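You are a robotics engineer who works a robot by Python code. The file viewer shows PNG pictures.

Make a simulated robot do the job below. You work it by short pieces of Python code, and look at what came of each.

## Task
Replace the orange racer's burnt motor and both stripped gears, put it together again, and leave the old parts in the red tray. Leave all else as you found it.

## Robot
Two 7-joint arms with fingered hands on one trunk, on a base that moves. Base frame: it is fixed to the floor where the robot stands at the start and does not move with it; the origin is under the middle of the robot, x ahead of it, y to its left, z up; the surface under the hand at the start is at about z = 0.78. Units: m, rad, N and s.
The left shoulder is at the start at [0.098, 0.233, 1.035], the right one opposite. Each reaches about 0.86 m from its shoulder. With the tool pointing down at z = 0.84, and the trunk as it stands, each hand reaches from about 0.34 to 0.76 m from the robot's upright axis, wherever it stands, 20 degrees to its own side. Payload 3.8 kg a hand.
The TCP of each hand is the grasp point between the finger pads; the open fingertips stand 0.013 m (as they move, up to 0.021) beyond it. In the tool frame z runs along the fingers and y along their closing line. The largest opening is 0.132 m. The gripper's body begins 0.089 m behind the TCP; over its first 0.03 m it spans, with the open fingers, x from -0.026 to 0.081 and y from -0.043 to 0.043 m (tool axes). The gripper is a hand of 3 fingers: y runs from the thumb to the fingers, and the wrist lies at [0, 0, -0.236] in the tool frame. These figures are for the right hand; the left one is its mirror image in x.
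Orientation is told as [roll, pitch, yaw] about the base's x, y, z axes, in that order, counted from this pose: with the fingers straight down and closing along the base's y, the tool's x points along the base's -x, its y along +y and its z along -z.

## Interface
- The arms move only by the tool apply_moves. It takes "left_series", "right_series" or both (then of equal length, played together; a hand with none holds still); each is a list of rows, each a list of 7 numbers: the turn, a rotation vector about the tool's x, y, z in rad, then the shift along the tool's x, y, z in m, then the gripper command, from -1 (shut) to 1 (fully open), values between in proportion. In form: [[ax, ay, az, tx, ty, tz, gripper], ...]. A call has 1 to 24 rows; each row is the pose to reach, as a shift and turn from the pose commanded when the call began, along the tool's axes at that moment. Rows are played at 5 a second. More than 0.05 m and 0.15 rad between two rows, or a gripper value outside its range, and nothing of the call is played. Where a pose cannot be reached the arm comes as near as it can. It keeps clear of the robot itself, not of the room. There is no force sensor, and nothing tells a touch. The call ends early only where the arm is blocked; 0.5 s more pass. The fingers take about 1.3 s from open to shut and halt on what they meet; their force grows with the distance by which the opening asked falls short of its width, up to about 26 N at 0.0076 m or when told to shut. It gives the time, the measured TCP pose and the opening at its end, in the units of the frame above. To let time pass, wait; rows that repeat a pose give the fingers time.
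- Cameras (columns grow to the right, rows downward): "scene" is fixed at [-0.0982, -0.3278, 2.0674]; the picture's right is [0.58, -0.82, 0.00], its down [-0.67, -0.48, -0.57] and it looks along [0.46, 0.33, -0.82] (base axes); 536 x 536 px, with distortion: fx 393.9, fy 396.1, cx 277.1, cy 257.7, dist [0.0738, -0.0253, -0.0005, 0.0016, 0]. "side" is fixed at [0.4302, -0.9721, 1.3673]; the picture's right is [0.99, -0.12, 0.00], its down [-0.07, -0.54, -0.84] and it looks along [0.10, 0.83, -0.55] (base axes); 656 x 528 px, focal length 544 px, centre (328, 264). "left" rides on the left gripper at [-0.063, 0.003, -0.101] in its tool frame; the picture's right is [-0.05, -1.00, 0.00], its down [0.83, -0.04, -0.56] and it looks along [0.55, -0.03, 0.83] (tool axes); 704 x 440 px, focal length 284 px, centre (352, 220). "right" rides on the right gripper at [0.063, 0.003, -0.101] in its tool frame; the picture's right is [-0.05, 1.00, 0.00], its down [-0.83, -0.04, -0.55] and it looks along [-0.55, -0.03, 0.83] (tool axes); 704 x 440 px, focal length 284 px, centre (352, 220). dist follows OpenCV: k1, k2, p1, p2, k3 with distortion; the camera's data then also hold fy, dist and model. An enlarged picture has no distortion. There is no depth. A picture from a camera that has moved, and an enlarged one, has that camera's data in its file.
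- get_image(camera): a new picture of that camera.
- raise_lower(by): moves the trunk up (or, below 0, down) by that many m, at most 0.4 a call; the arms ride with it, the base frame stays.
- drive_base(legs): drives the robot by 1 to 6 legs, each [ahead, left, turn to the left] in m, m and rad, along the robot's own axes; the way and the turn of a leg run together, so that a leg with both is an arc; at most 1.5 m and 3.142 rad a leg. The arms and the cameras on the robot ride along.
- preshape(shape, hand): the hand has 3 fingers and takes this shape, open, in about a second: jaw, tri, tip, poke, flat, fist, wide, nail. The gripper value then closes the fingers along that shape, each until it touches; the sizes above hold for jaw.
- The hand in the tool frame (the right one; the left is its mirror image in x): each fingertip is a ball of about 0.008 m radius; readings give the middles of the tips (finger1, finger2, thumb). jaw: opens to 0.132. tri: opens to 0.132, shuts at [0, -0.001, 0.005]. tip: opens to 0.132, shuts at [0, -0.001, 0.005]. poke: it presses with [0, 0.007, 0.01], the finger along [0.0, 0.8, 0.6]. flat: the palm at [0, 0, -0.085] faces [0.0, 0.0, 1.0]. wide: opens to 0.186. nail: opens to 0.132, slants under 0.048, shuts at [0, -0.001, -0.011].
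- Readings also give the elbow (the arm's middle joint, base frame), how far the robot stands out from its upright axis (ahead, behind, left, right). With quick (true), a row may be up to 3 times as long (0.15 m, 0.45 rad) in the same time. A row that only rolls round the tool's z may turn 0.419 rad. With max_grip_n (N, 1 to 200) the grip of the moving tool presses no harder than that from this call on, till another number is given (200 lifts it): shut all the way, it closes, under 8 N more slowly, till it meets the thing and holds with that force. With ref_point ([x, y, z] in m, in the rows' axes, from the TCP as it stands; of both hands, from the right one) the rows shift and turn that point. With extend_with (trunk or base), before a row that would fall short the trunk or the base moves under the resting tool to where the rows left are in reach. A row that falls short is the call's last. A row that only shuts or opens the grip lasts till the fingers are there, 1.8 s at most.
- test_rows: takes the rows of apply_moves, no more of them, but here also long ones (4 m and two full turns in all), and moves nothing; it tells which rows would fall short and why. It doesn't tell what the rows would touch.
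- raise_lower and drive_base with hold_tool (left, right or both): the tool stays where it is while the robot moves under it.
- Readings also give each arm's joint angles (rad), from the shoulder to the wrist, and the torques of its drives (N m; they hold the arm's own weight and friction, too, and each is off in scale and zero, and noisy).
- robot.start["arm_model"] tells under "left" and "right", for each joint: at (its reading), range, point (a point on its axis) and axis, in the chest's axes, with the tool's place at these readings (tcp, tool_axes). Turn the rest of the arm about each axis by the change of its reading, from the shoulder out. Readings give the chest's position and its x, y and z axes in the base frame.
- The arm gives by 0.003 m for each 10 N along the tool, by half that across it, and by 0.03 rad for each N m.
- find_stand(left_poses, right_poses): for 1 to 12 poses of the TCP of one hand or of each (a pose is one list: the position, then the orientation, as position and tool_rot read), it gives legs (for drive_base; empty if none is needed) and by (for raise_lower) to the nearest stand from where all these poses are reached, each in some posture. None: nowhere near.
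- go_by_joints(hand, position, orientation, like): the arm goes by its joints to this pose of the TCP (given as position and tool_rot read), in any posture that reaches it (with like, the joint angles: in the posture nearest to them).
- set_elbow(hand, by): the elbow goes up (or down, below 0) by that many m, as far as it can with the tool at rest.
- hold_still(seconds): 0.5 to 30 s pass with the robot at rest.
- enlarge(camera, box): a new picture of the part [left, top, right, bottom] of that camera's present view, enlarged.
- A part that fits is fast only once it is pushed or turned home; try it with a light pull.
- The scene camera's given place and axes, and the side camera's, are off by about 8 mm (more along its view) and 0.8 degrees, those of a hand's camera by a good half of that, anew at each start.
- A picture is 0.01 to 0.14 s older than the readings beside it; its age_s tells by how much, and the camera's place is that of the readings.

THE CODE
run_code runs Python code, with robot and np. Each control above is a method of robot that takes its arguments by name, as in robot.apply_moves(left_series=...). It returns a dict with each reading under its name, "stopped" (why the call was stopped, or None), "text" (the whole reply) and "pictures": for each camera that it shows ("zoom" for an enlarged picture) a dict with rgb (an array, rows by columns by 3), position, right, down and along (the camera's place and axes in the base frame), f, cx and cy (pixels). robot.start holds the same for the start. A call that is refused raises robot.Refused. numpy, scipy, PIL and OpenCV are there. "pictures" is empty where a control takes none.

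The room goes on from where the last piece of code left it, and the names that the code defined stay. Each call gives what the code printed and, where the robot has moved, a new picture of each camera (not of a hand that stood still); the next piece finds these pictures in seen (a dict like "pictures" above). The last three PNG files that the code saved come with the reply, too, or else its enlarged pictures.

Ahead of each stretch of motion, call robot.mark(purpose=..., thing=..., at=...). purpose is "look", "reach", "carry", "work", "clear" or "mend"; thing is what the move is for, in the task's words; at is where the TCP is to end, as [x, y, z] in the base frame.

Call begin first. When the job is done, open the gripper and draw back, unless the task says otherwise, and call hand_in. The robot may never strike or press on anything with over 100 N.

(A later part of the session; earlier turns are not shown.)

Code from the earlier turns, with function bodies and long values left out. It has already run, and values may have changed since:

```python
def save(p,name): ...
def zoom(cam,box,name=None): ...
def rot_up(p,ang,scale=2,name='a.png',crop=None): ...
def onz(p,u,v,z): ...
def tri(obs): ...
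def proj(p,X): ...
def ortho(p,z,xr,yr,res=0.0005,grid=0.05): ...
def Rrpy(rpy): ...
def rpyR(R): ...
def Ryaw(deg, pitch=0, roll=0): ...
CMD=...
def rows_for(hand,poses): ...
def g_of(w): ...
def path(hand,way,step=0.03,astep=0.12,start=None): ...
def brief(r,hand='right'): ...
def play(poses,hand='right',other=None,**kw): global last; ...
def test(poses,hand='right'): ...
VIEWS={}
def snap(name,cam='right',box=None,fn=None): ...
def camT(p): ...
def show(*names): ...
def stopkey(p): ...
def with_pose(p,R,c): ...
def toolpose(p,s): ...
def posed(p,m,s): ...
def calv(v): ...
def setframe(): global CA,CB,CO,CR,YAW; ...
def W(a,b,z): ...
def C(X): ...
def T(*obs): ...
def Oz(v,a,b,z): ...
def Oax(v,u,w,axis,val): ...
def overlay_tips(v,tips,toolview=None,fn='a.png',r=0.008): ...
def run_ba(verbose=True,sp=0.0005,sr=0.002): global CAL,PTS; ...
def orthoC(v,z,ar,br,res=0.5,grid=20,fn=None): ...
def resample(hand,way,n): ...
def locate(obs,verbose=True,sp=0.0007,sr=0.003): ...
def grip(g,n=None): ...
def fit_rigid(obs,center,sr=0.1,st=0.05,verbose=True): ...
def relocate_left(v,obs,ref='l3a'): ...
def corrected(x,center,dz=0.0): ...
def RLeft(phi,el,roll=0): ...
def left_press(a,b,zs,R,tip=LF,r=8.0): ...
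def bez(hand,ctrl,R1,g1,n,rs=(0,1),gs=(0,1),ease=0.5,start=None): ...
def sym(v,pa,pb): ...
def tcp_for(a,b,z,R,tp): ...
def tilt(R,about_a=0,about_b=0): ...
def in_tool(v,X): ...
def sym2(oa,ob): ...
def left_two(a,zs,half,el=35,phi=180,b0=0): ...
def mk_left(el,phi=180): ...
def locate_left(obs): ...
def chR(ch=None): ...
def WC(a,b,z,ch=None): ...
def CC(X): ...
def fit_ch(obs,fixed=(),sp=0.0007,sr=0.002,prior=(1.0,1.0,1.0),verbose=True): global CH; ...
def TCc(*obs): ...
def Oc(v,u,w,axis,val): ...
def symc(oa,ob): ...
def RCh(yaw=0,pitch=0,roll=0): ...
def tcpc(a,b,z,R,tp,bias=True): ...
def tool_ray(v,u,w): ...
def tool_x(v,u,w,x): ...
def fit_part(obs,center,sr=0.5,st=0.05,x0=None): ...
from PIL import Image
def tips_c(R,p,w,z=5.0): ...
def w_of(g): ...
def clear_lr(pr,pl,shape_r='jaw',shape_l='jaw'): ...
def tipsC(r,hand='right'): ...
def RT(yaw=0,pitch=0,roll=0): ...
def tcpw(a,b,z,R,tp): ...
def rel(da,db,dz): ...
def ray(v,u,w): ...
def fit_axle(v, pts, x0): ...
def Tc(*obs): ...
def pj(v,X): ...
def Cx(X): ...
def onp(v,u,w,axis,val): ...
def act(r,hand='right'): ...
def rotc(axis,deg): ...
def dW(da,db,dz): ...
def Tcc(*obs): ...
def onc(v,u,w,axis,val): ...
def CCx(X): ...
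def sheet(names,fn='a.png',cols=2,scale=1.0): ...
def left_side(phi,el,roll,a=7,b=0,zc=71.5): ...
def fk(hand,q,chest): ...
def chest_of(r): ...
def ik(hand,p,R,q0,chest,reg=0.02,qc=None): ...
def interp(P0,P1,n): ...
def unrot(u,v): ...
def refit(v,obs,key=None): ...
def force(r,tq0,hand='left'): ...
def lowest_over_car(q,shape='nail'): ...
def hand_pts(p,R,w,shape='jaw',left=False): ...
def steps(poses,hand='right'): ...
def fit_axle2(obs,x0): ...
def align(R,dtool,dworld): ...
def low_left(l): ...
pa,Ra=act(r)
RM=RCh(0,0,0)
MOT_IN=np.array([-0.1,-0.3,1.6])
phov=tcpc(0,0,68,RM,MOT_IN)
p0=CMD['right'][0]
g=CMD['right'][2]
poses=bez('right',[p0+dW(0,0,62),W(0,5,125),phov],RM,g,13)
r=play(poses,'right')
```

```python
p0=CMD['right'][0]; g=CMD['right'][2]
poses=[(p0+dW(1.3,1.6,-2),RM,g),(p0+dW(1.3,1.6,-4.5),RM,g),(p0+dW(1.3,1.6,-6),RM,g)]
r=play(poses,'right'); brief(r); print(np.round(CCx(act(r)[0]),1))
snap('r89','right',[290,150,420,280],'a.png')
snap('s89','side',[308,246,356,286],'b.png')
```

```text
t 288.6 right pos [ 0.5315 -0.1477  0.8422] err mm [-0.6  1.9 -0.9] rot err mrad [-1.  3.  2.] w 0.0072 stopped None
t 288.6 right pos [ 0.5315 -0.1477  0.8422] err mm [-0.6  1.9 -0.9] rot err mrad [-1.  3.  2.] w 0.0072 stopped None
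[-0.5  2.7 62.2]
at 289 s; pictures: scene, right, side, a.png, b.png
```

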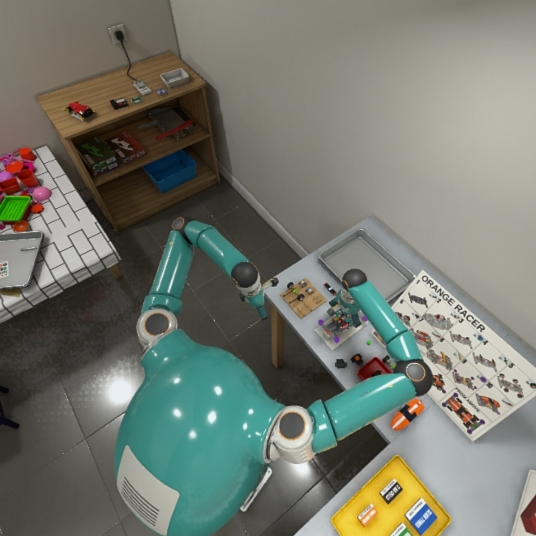

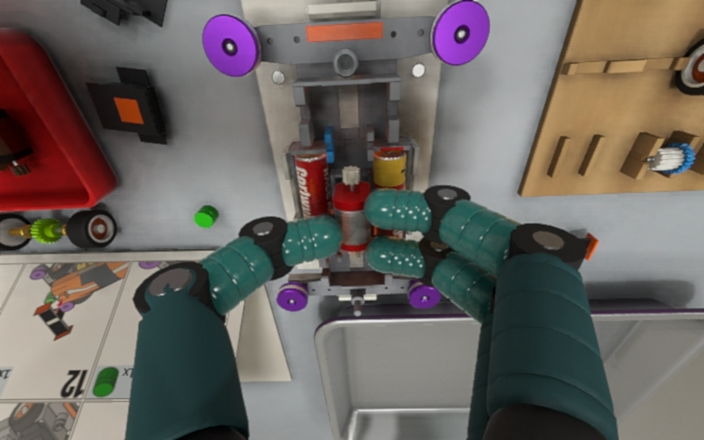

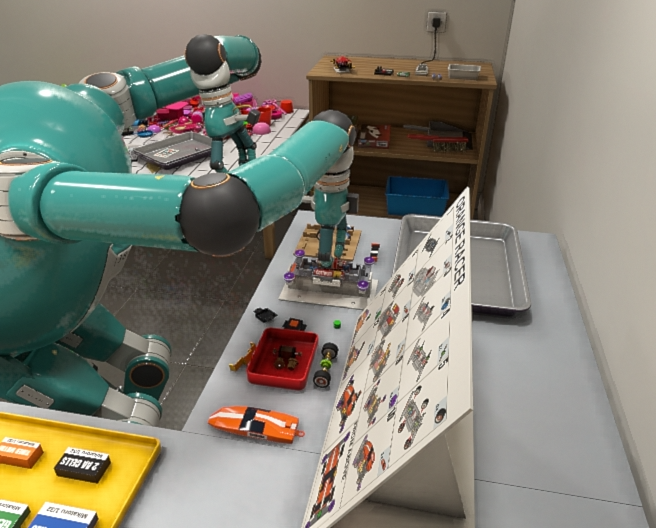

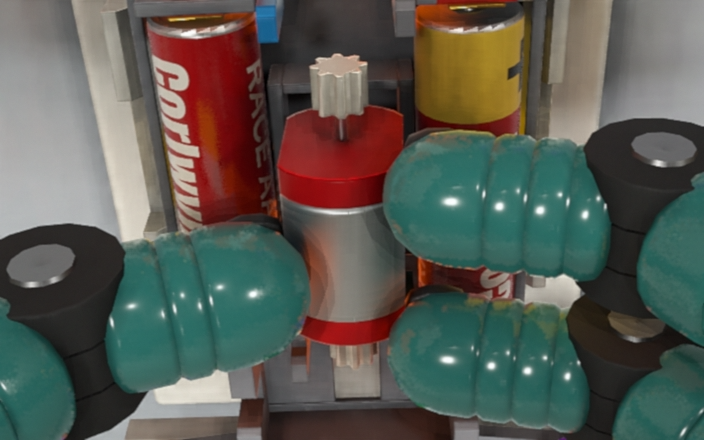

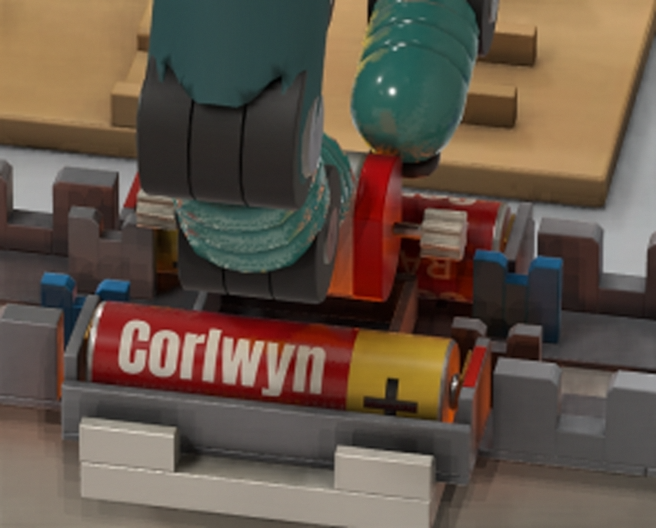

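```python
print('hand cam: shaft root',onc('r89',341,140,2,60.2),'bottom front',onc('r89',341,105,2,50.2),'top rear',onc('r89',350,346,2,70.2),'cradle front',onc('r89',271,86,2,51.5),onc('r89',414,82,2,51.5))
print('side: rear root',onc('s89',393,229,1,1.3),'pinion end',onc('s89',466,236,1,1.3),'front',onc('s89',138,209,1,1.3))
```

```text
hand cam: shaft root [-11.5   0.4  60.2] bottom front [-11.5   0.3  50.2] top rear [13.9  0.4 70.2] cradle front [-15.3  -8.8  51.5] [-15.   10.1  51.5]
side: rear root [12.6  1.3 61.8] pinion end [22.7  1.3 61.9] front [-23.1   1.3  60.6]
at 289 s; pictures: none, as the robot has not moved
```

```python
p0=CMD['right'][0]; g=CMD['right'][2]
robot.mark(purpose='work',thing='press the new motor home',at=[float(x_) for x_ in p0+dW(0,0,-12)])
poses=[(p0+dW(0,-0.3,-d),RM,g) for d in (2.5,5,7,9,11,12.5)]
r=play(poses,'right'); brief(r); print(np.round(CCx(act(r)[0]),1),r['right_fingertips'])
snap('r90','right',[290,150,420,280],'a.png')
snap('s90','side',[308,252,352,288],'b.png')
Image.fromarray(VIEWS['s80b']['rgb']).save('c.png')
```

```text
t 289.9 right pos [ 0.5324 -0.1493  0.837 ] err mm [0.4 0.6 6.4] rot err mrad [ 1. -6.  3.] w 0.0086 stopped None
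t 289.9 right pos [ 0.5324 -0.1493  0.837 ] err mm [0.4 0.6 6.4] rot err mrad [ 1. -6.  3.] w 0.0086 stopped None
[ 0.9  1.5 57. ] [[0.0125, 0.0115, -0.0098], [-0.0129, 0.0121, -0.0111], [-0.0003, -0.014, -0.0118]]
at 290 s; pictures: scene, right, side, a.png, b.png, c.png
```

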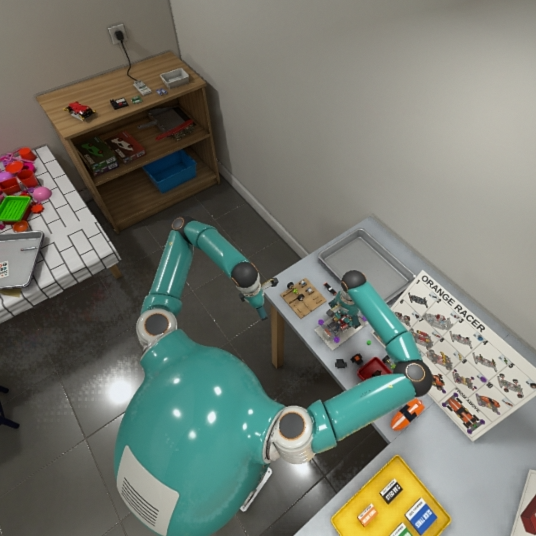

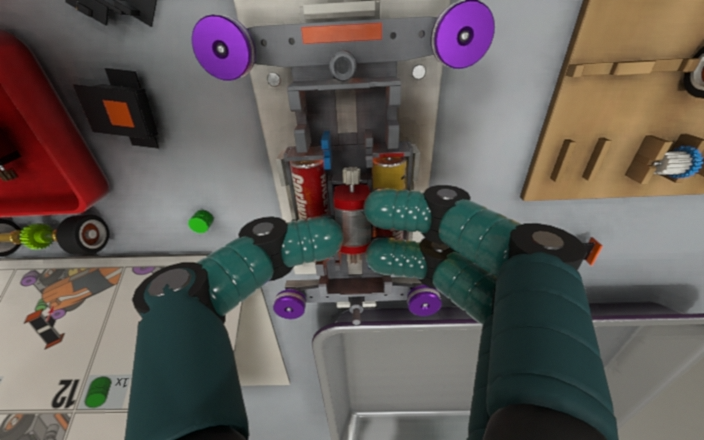

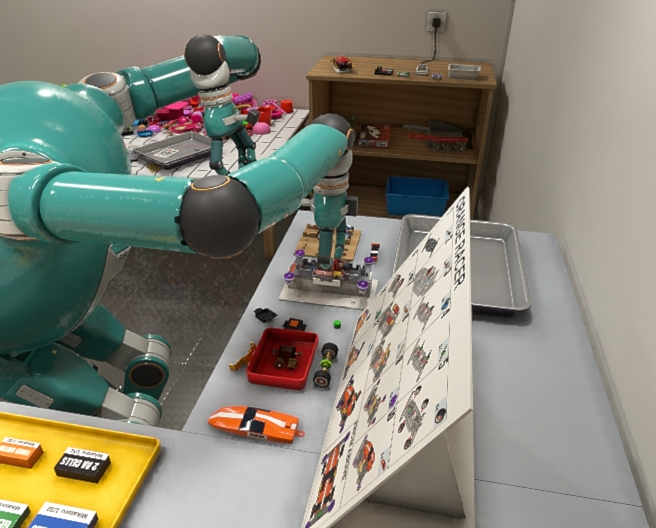

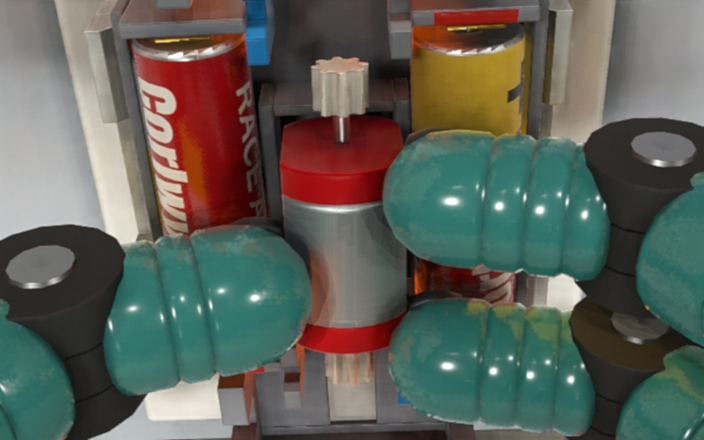

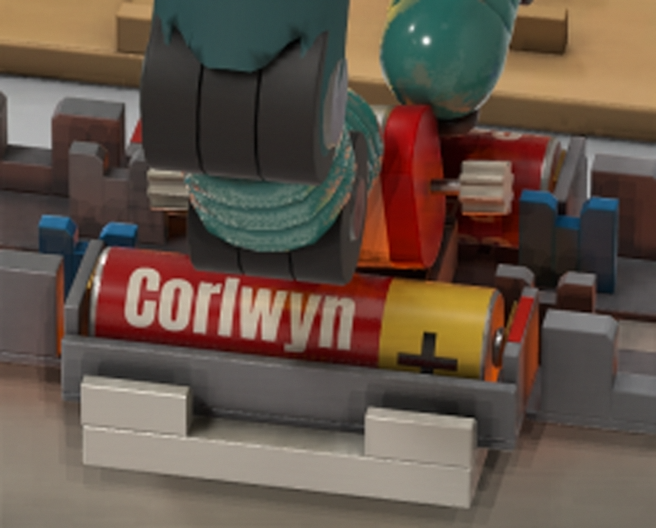

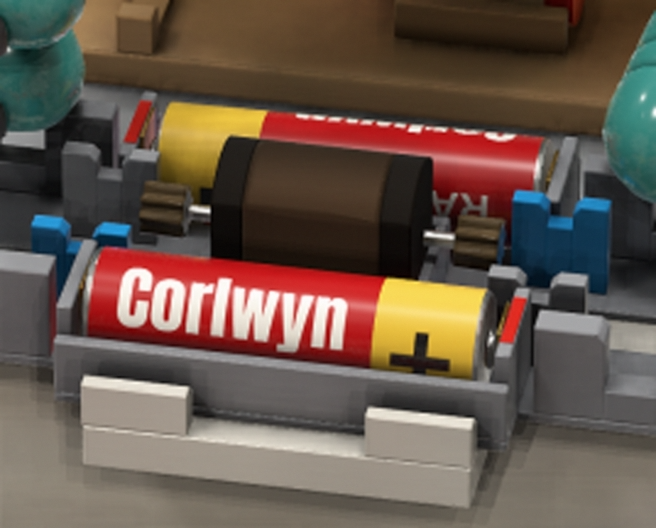

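```python
print('side: rear root',onc('s90',431,186,1,0),'pinion end',onc('s90',513,188,1,0),'front',onc('s90',148,190,1,0),'rear bottom',onc('s90',428,267,1,0))
print('brackets now',onc('s90',521,196,1,8.7),onc('s90',619,203,1,8.7),onc('s90',39,220,1,-8.7))
print('front pinion',Tcc(('r90',340,64),('s90',148,190)))
print('cradle front wall (outer/inner top edges)',[onc('r90',u,v,2,51.5) for u,v in [(262,100),(408,97),(300,115),(300,100)]])
snap('s90b','side',[328,258,348,274],'a.png')
snap('r90b','right',[325,165,385,205],'b.png')
snap('c90','scene',[330,315,355,340],'c.png')
```

```text
side: rear root [13.  -0.  59.8] pinion end [23.2  0.  60.8] front [-22.6   0.   54.7] rear bottom [12.7  0.  47.9]
brackets now [22.8  8.7 54.1] [35.1  8.7 54.6] [-34.5  -8.7  54.3]
front pinion (array([-23.6,   0.9,  53.6]), [0.82, 0.82])
cradle front wall (outer/inner top edges) [array([-19.3,  -8.9,  51.5]), array([-18.9,   8.4,  51.5]), array([-17.1,  -4.6,  51.5]), array([-19.1,  -4.4,  51.5])]
at 290 s; pictures: a.png, b.png, c.png
```

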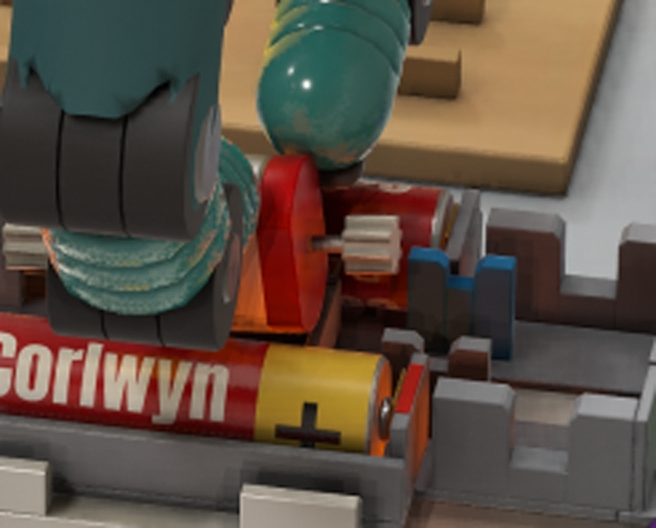

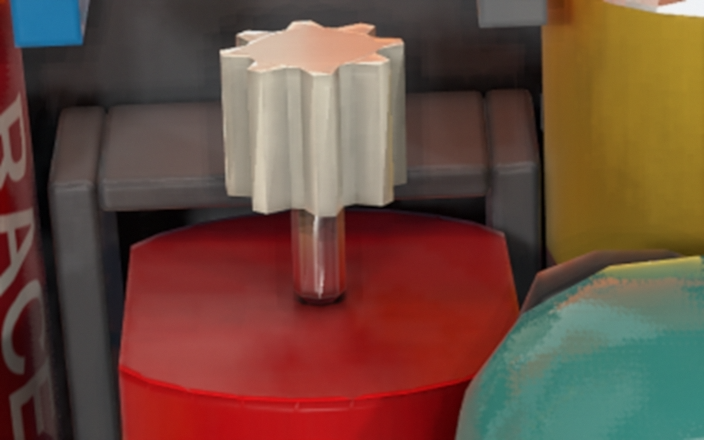

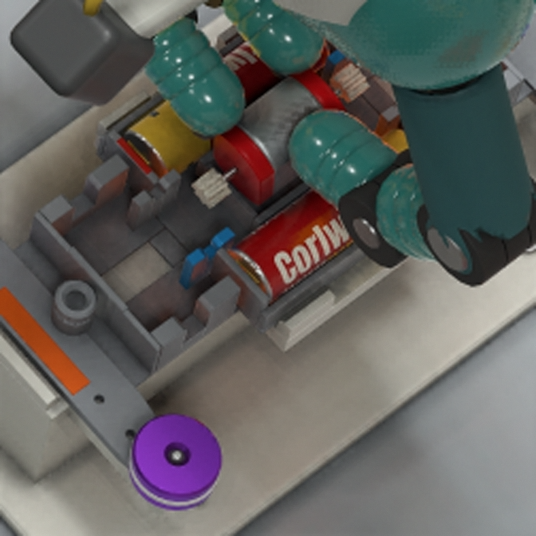

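```python
p0=CMD['right'][0]; g=CMD['right'][2]
robot.mark(purpose='mend',thing='new motor into its cradle',at=[float(x_) for x_ in p0+dW(-1.8,0,2)])
RM2=rotc('b',2.5)@RM
poses=[(p0+dW(0,0,4),RM,g),(p0+dW(-0.5,0,6.8),RM,g),(p0+dW(-1.8,0,6.8),RM2,g),(p0+dW(-2.0,0,5.5),RM2,g),(p0+dW(-1.8,0,3.8),RM2,g)]
r=play(poses,'right'); brief(r); print(np.round(CCx(act(r)[0]),1),r['right_fingertips'])
snap('r91','right',[290,150,420,280],'a.png')
snap('s91','side',[308,252,352,288],'b.png')
```

```text
t 291.2 right pos [ 0.5309 -0.1488  0.8342] err mm [ 0.6  0.6 -0.2] rot err mrad [-2. -2.  3.] w 0.0073 stopped None
t 291.2 right pos [ 0.5309 -0.1488  0.8342] err mm [ 0.6  0.6 -0.2] rot err mrad [-2. -2.  3.] w 0.0073 stopped None
[-0.7  1.5 54.2] [[0.0125, 0.0115, -0.0098], [-0.0129, 0.0121, -0.0111], [-0.0003, -0.014, -0.0118]]
at 291 s; pictures: scene, right, side, a.png, b.png
```

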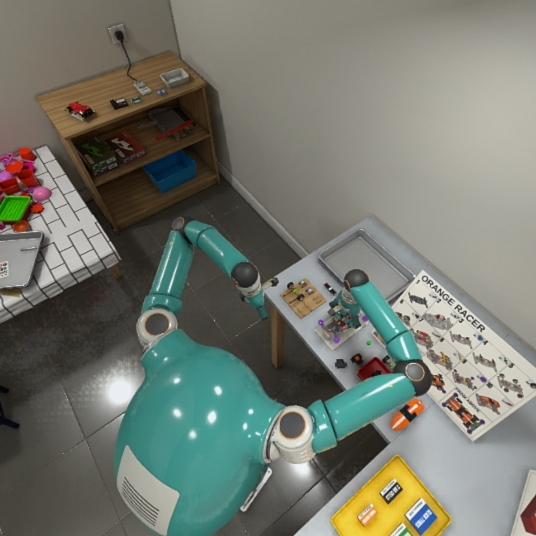

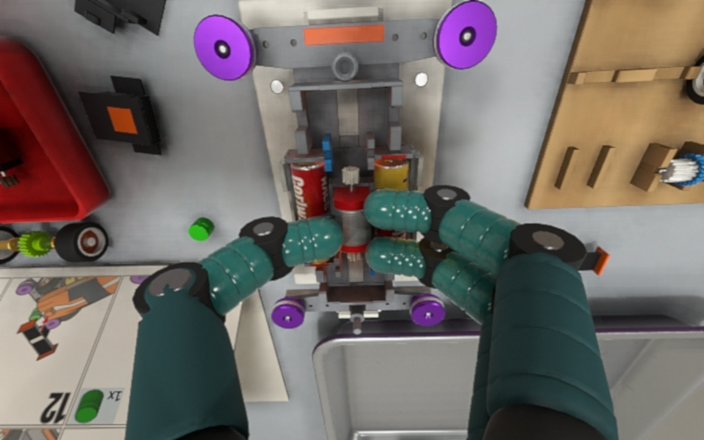

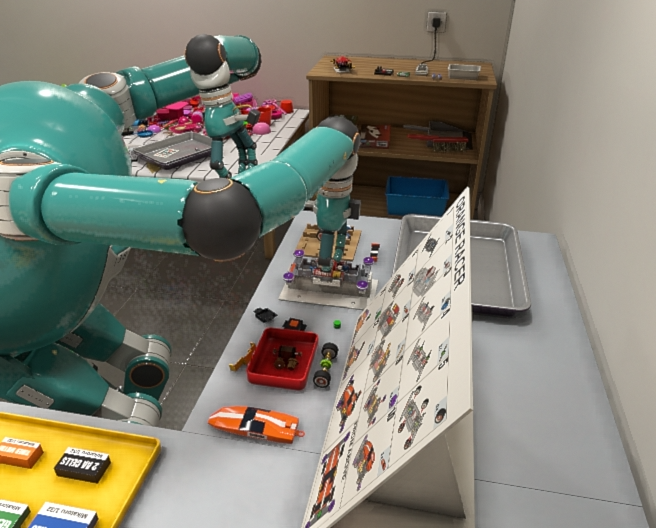

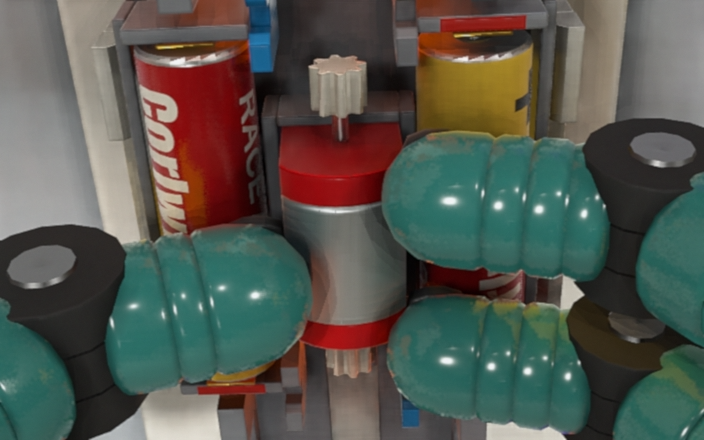

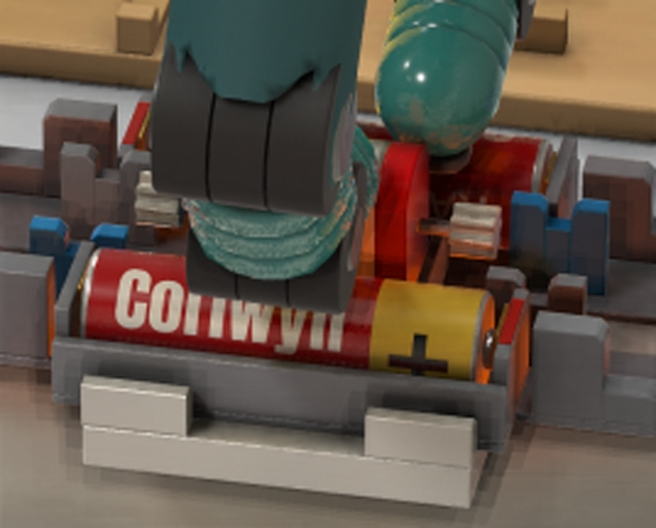

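```python
p0=CMD['right'][0]; g=CMD['right'][2]
robot.mark(purpose='work',thing='press the new motor home',at=[float(x_) for x_ in p0+dW(0,0,-2)])
poses=[(p0+dW(0.3,0,-d),RM2,g) for d in (2,4,6,7)]
r=play(poses,'right'); brief(r); print(np.round(CCx(act(r)[0]),1),r['right_fingertips'])
snap('s92','side',[308,252,352,288],'b.png')
snap('r92','right',[290,150,420,280],'a.png')
```

```text
t 292.1 right pos [ 0.5304 -0.1481  0.8334] err mm [-0.2  1.3  6. ] rot err mrad [ 1. -5.  4.] w 0.0079 stopped None
t 292.1 right pos [ 0.5304 -0.1481  0.8334] err mm [-0.2  1.3  6. ] rot err mrad [ 1. -5.  4.] w 0.0079 stopped None
[-1.4  2.  53.4] [[0.012, 0.0112, -0.0107], [-0.0129, 0.0121, -0.0111], [-0.0003, -0.014, -0.0118]]
at 292 s; pictures: scene, side, b.png, a.png
```

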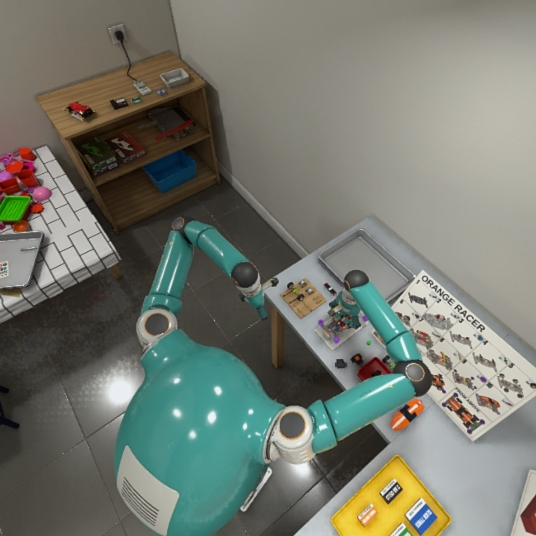

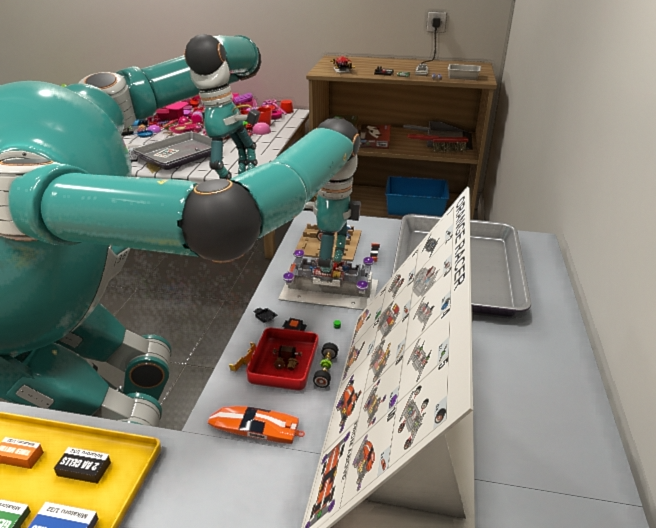

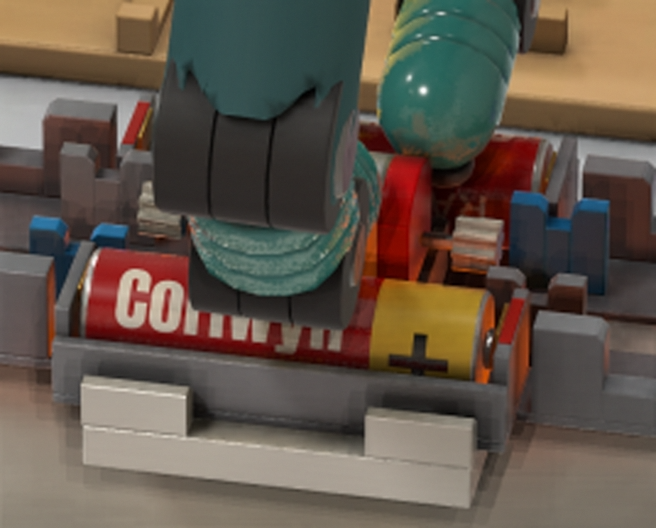

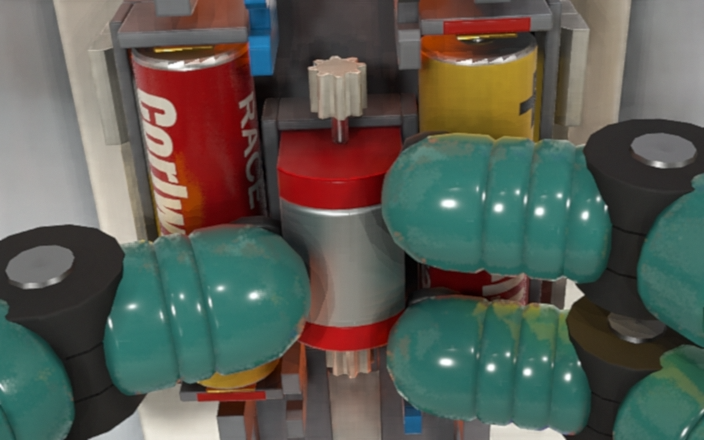

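```python
p0=CMD['right'][0]; g=CMD['right'][2]
robot.mark(purpose='work',thing='light pull on the new motor',at=[float(x_) for x_ in p0+dW(0,0,8.5)])
r=play([(p0+dW(0,0,d),RM2,g) for d in (3,6,8.5)],'right'); brief(r); print(np.round(CCx(act(r)[0]),1),r['right_fingertips'])
snap('s93','side',[308,252,352,288],'b.png')
```

```text
t 293.2 right pos [ 0.529  -0.1492  0.8353] err mm [-1.6  0.2 -0.6] rot err mrad [-1. -3.  4.] w 0.0076 stopped None
t 293.2 right pos [ 0.529  -0.1492  0.8353] err mm [-1.6  0.2 -0.6] rot err mrad [-1. -3.  4.] w 0.0076 stopped None
[-2.4  0.5 55.3] [[0.0119, 0.0126, -0.0111], [-0.0129, 0.0121, -0.0111], [-0.0003, -0.014, -0.0118]]
at 293 s; pictures: scene, side, b.png
```

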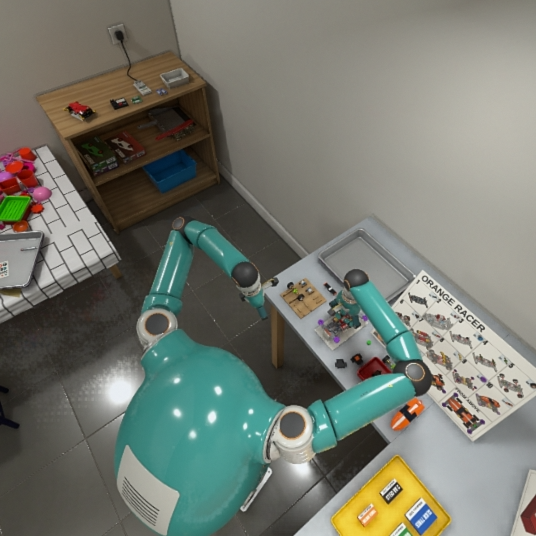

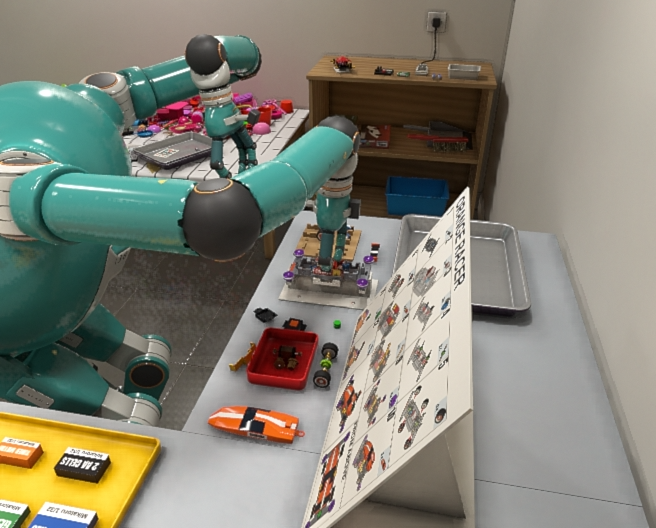

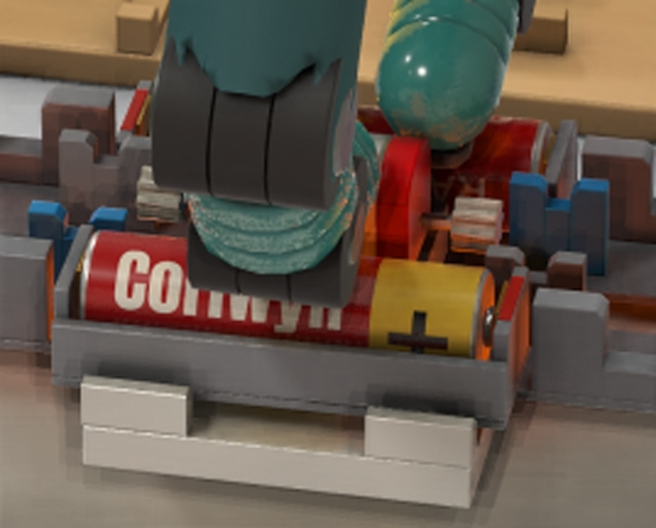

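```python
p0=CMD['right'][0]; g=CMD['right'][2]
robot.mark(purpose='clear',thing='new motor, seated',at=[float(x_) for x_ in p0+dW(0,0,20)])
pd=p0+dW(1.0,0,-3.2)
r=play([(p0+dW(0.5,0,-2),RM2,g),(pd,RM2,g),(pd,RM2,g_of(0.0135))],'right'); print(r['right_fingertips'])
RGN=RT(-18,-3,3.5)
F1=np.array([12.4,14.5,-10.3]); TH=np.array([-0.4,-16.5,-12.0])
GN1=np.array([-0.6,174.6,16.0])
pgn=W(*(GN1+[0.8,-17.3,12.3]))-RGN@TH/1000
print([np.round(Cx(pgn+RGN@t_/1000)-GN1,1) for t_ in (F1,TH)])
phov=pgn+dW(0,0,15)
first=[(pd+dW(0,0,d),RM2,g_of(0.0135)) for d in (4,11)]
poses=first+bez('right',[pd+dW(0,0,55),W(4,170,115),phov],RGN,g_of(0.0135),14,rs=(0.1,0.85),start=first[-1])
print([lowest_over_car(q) for q in poses],steps(poses))
robot.mark(purpose='reach',thing='new gear for the rear',at=[float(x_) for x_ in pgn])
r=play(poses,'right',max_grip_n=6); brief(r); print(r['right_fingertips'])
snap('r94','right',[305,150,405,250],'a.png')
snap('s94','side',[318,210,368,250],'b.png')
snap('s94b','side',[308,252,352,288],'c.png')
```

```text
t 294.5 right pos [ 0.5305 -0.1496  0.8333] err mm [-1.1  0.1  0.6] rot err mrad [-1. -3.  4.] w 0.0128 stopped None
[[0.0119, 0.0148, -0.0116], [-0.012, 0.0147, -0.0096], [0.0003, -0.0165, -0.0121]]
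[array([-1.7, 16.2, 12.5]), array([  0.8, -17.3,  12.3])]
[58.2, 65.2, 74.0, 82.8, 89.7, 94.4, 96.9, 100.9, 116.1, None, None, None, None, None, None, None] (np.float64(0.019264696369958947), np.float64(0.031634998005609954))
t 298.1 right pos [0.5876 0.0139 0.8131] err mm [-0.6  0.5  0.6] rot err mrad [ 2. -1. -1.] w 0.0129 stopped None
t 298.1 right pos [0.5876 0.0139 0.8131] err mm [-0.6  0.5  0.6] rot err mrad [ 2. -1. -1.] w 0.0129 stopped None
[[0.0119, 0.0148, -0.0116], [-0.012, 0.0147, -0.0096], [0.0003, -0.0165, -0.0121]]
at 298 s; pictures: scene, right, side, a.png, b.png, c.png
```

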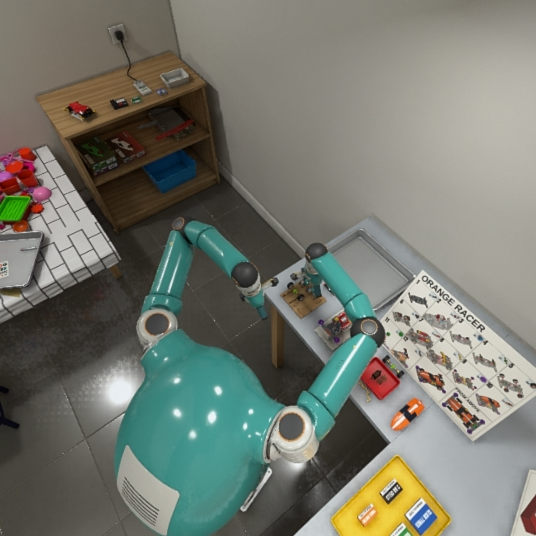

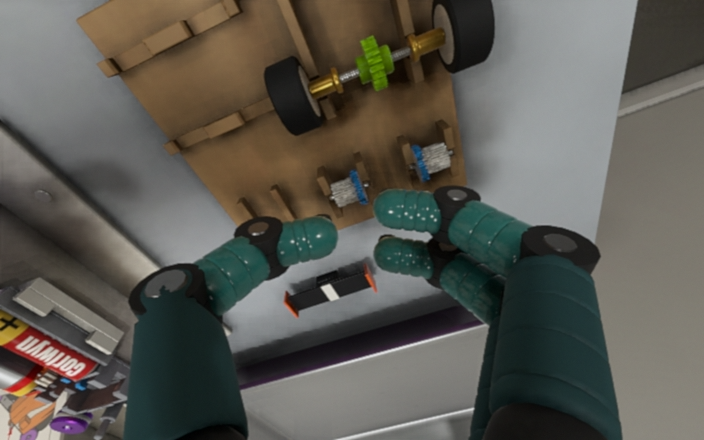

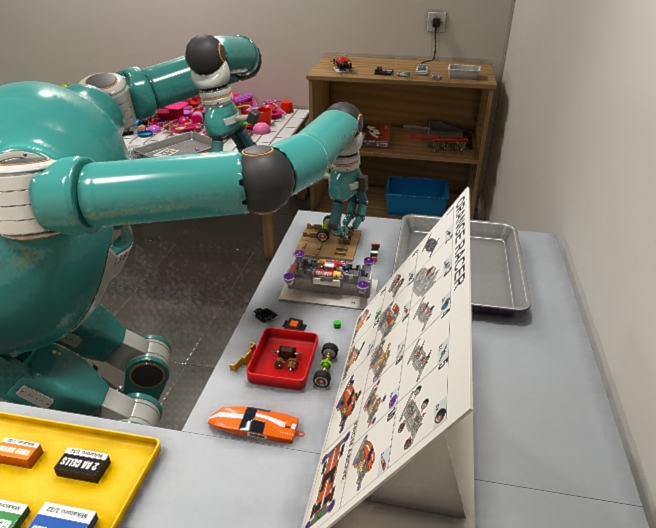

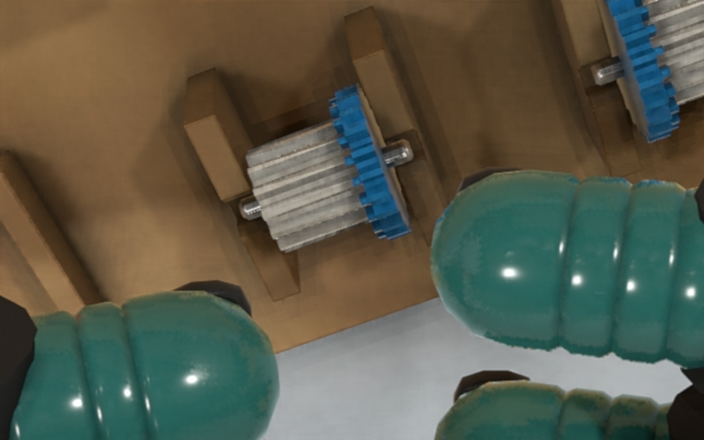

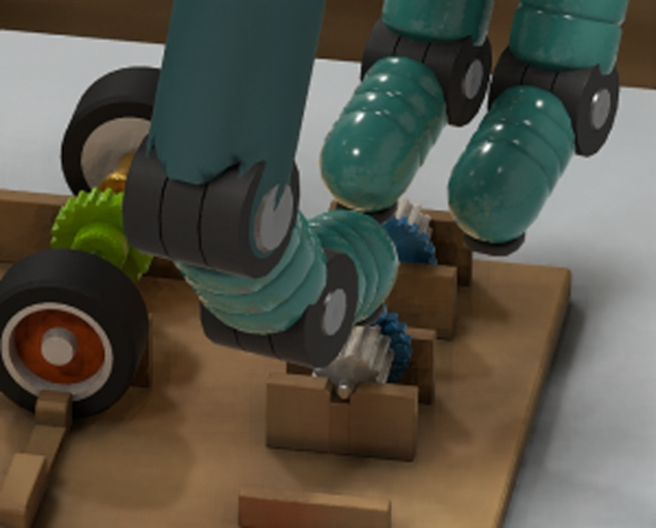

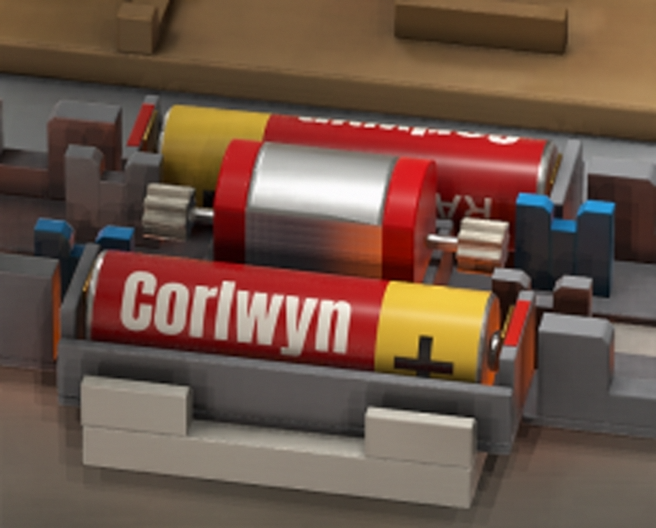

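```python
print(onp('r94',240,211,2,16),onp('r94',412,150,2,16),Tc(('r94',240,211),('s94',343,393)))
def tipsW(r,hand='right'):
    pa,Ra=act(r,hand); return [np.round(Cx(pa+Ra@np.array(t_)),1) for t_ in r[hand+'_fingertips']]
print(tipsW(r))
```

```text
[  0.4 164.   16. ] [  0.7 184.1  16. ] (array([ -0.2, 164.2,  17. ]), [0.06, 0.06])
[array([ -2.5, 191.1,  45.4]), array([ 20.2, 183.6,  44.2]), array([ -1.2, 157.8,  43.9])]
at 298 s; pictures: none, as the robot has not moved
```

```python
p0=CMD['right'][0]; g=CMD['right'][2]
pgn=p0+dW(1.6,-0.7,-16.2)
poses=[(p0+(pgn-p0)*t_,RGN,g) for t_ in (0.35,0.7,0.92,1.0)]
r=play(poses,'right'); brief(r); print(tipsW(r))
snap('r95','right',[300,170,410,270],'a.png')
r=play([(pgn,RGN,g_of(0.003))],'right',max_grip_n=6); brief(r); print(r['right_fingertips'],tipsW(r))
snap('r95b','right',[300,170,410,270],'b.png')
Image.fromarray(VIEWS['r64']['rgb']).save('c.png')
```

```text
t 299.3 right pos [0.5891 0.0118 0.796 ] err mm [-0.4 -0.5 -0.3] rot err mrad [ 3. -2. -1.] w 0.0129 stopped None
t 299.3 right pos [0.5891 0.0118 0.796 ] err mm [-0.4 -0.5 -0.3] rot err mrad [ 3. -2. -1.] w 0.0129 stopped None
[array([ -0.5, 189.5,  28.3]), array([ 22.3, 182.1,  27.1]), array([  0.8, 156.2,  26.8])]
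t 300.4 right pos [0.5888 0.0141 0.7961] err mm [-0.7  1.8 -0.2] rot err mrad [ 3. -2.  0.] w 0.0072 stopped None
t 300.4 right pos [0.5888 0.0141 0.7961] err mm [-0.7  1.8 -0.2] rot err mrad [ 3. -2.  0.] w 0.0072 stopped None
[[0.0131, 0.0119, -0.0117], [-0.0122, 0.0098, -0.0117], [0.0003, -0.0125, -0.0118]] [array([ -3.5, 189.2,  28.3]), array([ 19.9, 179.3,  28.9]), array([  1.1, 162.1,  26.9])]
at 300 s; pictures: scene, right, side, a.png, b.png, c.png
```

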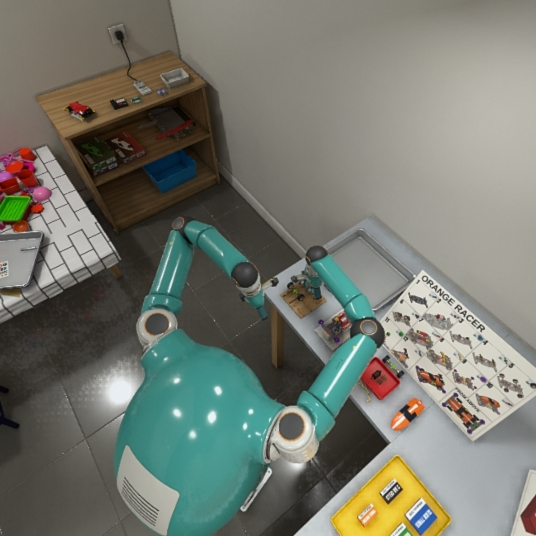

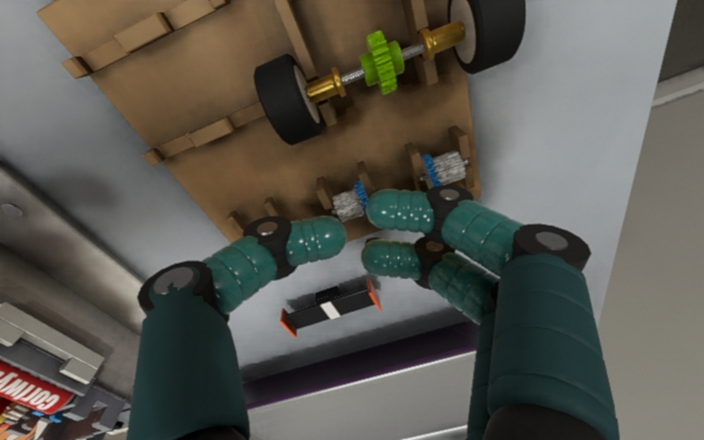

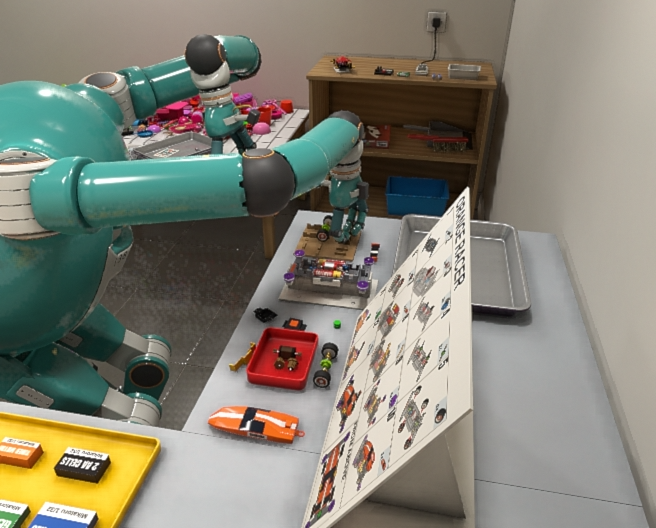

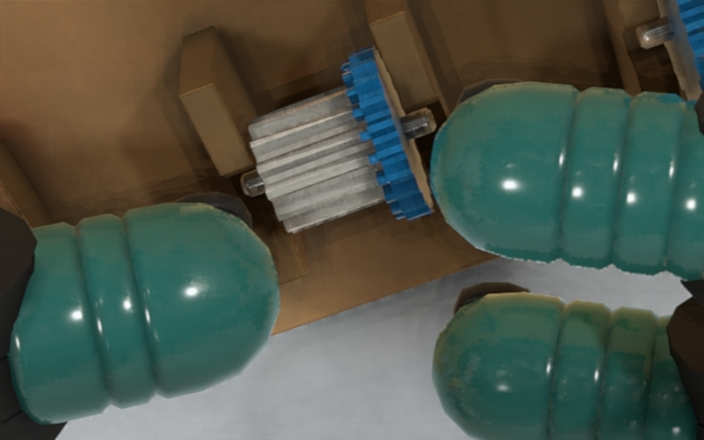

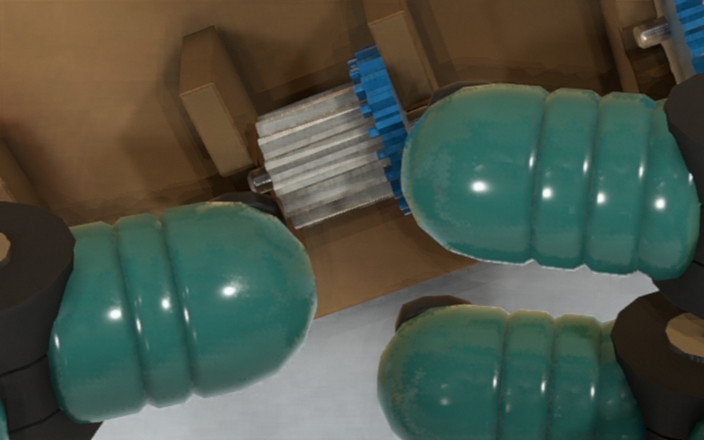

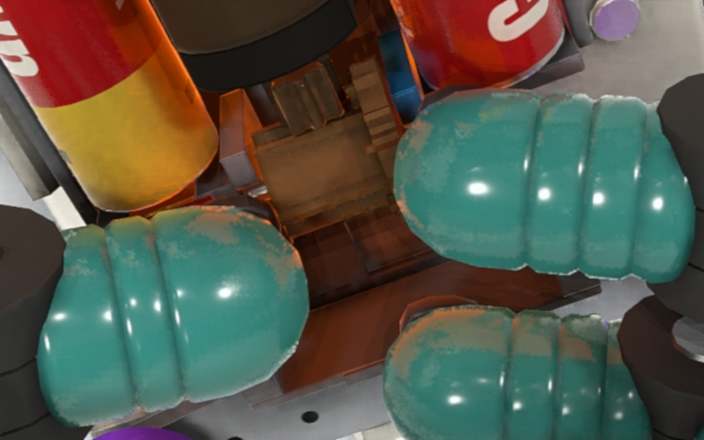

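```python
g=CMD['right'][2]
robot.mark(purpose='carry',thing='new rear gear to its seat',at=[float(x_) for x_ in WC(35,0,55)])
r=play([(pgn+dW(0,0,d),RGN,g) for d in (2.5,6,11,17)],'right'); brief(r); print(r['right_fingertips'],tipsW(r))
snap('r96','right',[300,170,410,270],'a.png')
snap('s96','side',[318,210,368,250],'b.png')
```

```text
t 301.7 right pos [0.5884 0.0119 0.8143] err mm [-1.1 -0.4  1. ] rot err mrad [ 3. -2.  0.] w 0.0068 stopped None
t 301.7 right pos [0.5884 0.0119 0.8143] err mm [-1.1 -0.4  1. ] rot err mrad [ 3. -2.  0.] w 0.0068 stopped None
[[0.0126, 0.0129, -0.0115], [-0.0122, 0.0098, -0.0117], [-0.0005, -0.0125, -0.0119]] [array([ -2.4, 187.8,  46.4]), array([ 20.1, 177.1,  47.1]), array([  2.1, 159.6,  45.2])]
at 302 s; pictures: scene, right, side, a.png, b.png
```

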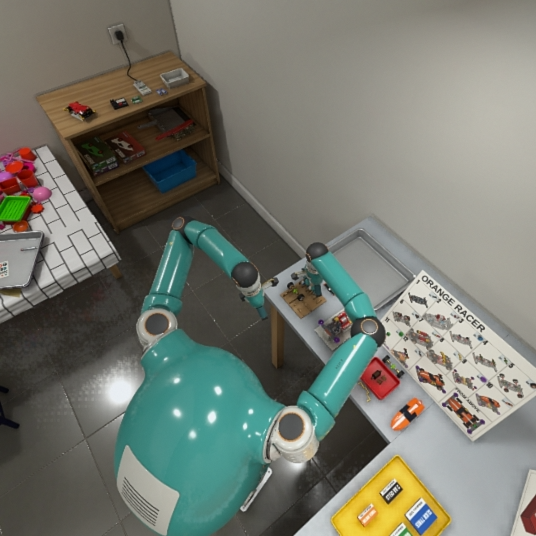

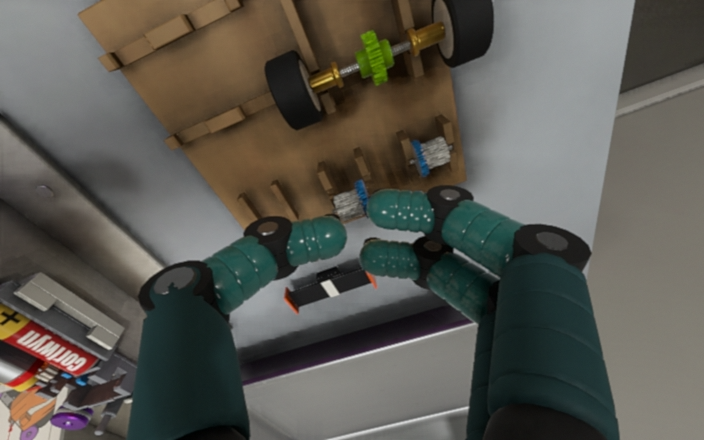

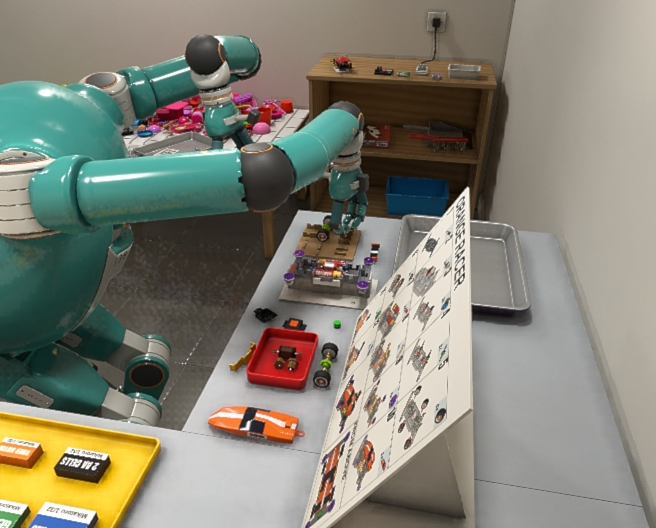

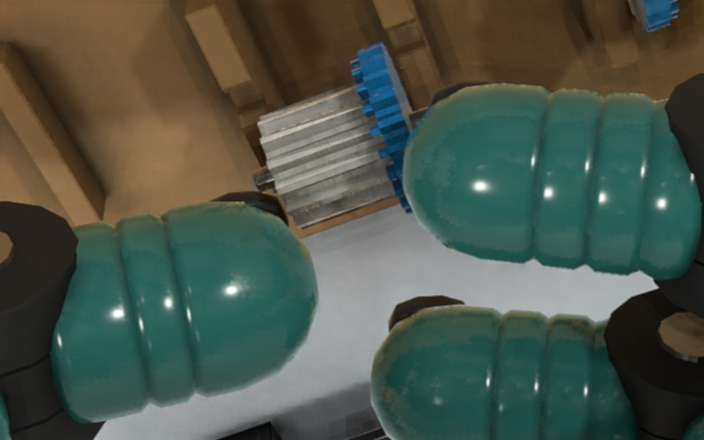

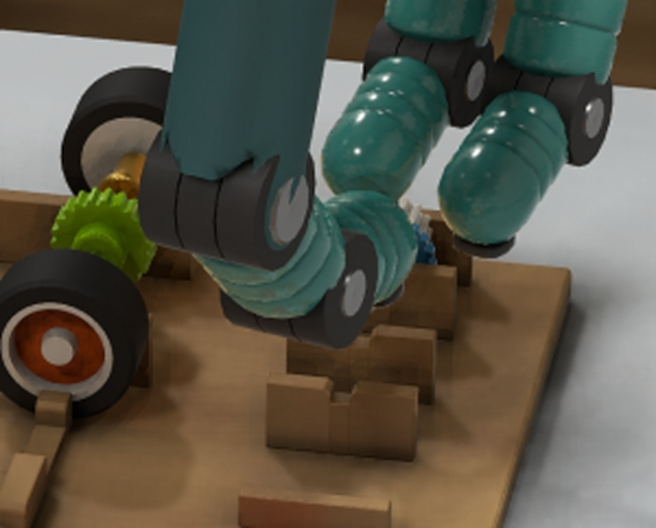

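```python
def toolpose(v):
    """hand pose implied by the view's own (uncorrected) camera data"""
    vv=VIEWS[v]; cur=seen['right'] if False else None
    return vv
def cam_frame(v):
    p_=calv(VIEWS[v]); return np.array(p_['position']),np.array([p_['right'],p_['down'],p_['along']]).T
# pin end in camera frame while it still lay on the rack
o,Rcam=cam_frame('r95b')
Xp=W(*onp('r95b',252,181,2,16.3)); dist=np.linalg.norm(Xp-o); print(Cx(Xp),dist)
def held_pt(v,u,w,dist):
    o,d=ray(v,u,w); return o+d*dist
Xp2=held_pt('r96',255,181,dist); print(np.round(Cx(Xp2),1))
pa,Ra=act(r); PIN_IN=Ra.T@(Xp2-pa)*1000; print(PIN_IN)
RGS=RCh(-18,-3,3.5)
phov=tcpc(29.1,-9.9,52.3+12,RGS,PIN_IN)
p0=CMD['right'][0]
poses=bez('right',[p0+dW(0,0,60),W(34,5,120),phov],RGS,g,15)
print([tuple(np.round(C(q[0])).astype(int).tolist()) for q in poses],[lowest_over_car(q) for q in poses])
r=play(poses,'right'); brief(r); print(r['right_fingertips'])
snap('r97','right',[300,150,410,250],'a.png')
snap('r97f','right',[130,0,470,330],'b.png')
snap('s97','side',[318,245,382,297],'c.png')
```

```text
Traceback (most recent call last):
  File "code196", line 9, in <module>
    o,Rcam=cam_frame('r95b')
           ~~~~~~~~~^^^^^^^^
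  File "code196", line 7, in cam_frame
    p_=calv(VIEWS[v]); return np.array(p_['position']),np.array([p_['right'],p_['down'],p_['along']]).T
  File "code18", line 53, in calv
    return posed(p,CAL['mount'],CAL['stop'].get(stopkey(p),np.zeros(6)))
  File "code18", line 47, in posed
    pt,Rt=toolpose(p,s)
          ~~~~~~~~^^^^^
TypeError: toolpose() takes 1 positional argument but 2 were given
at 302 s; pictures: none, as the robot has not moved
```

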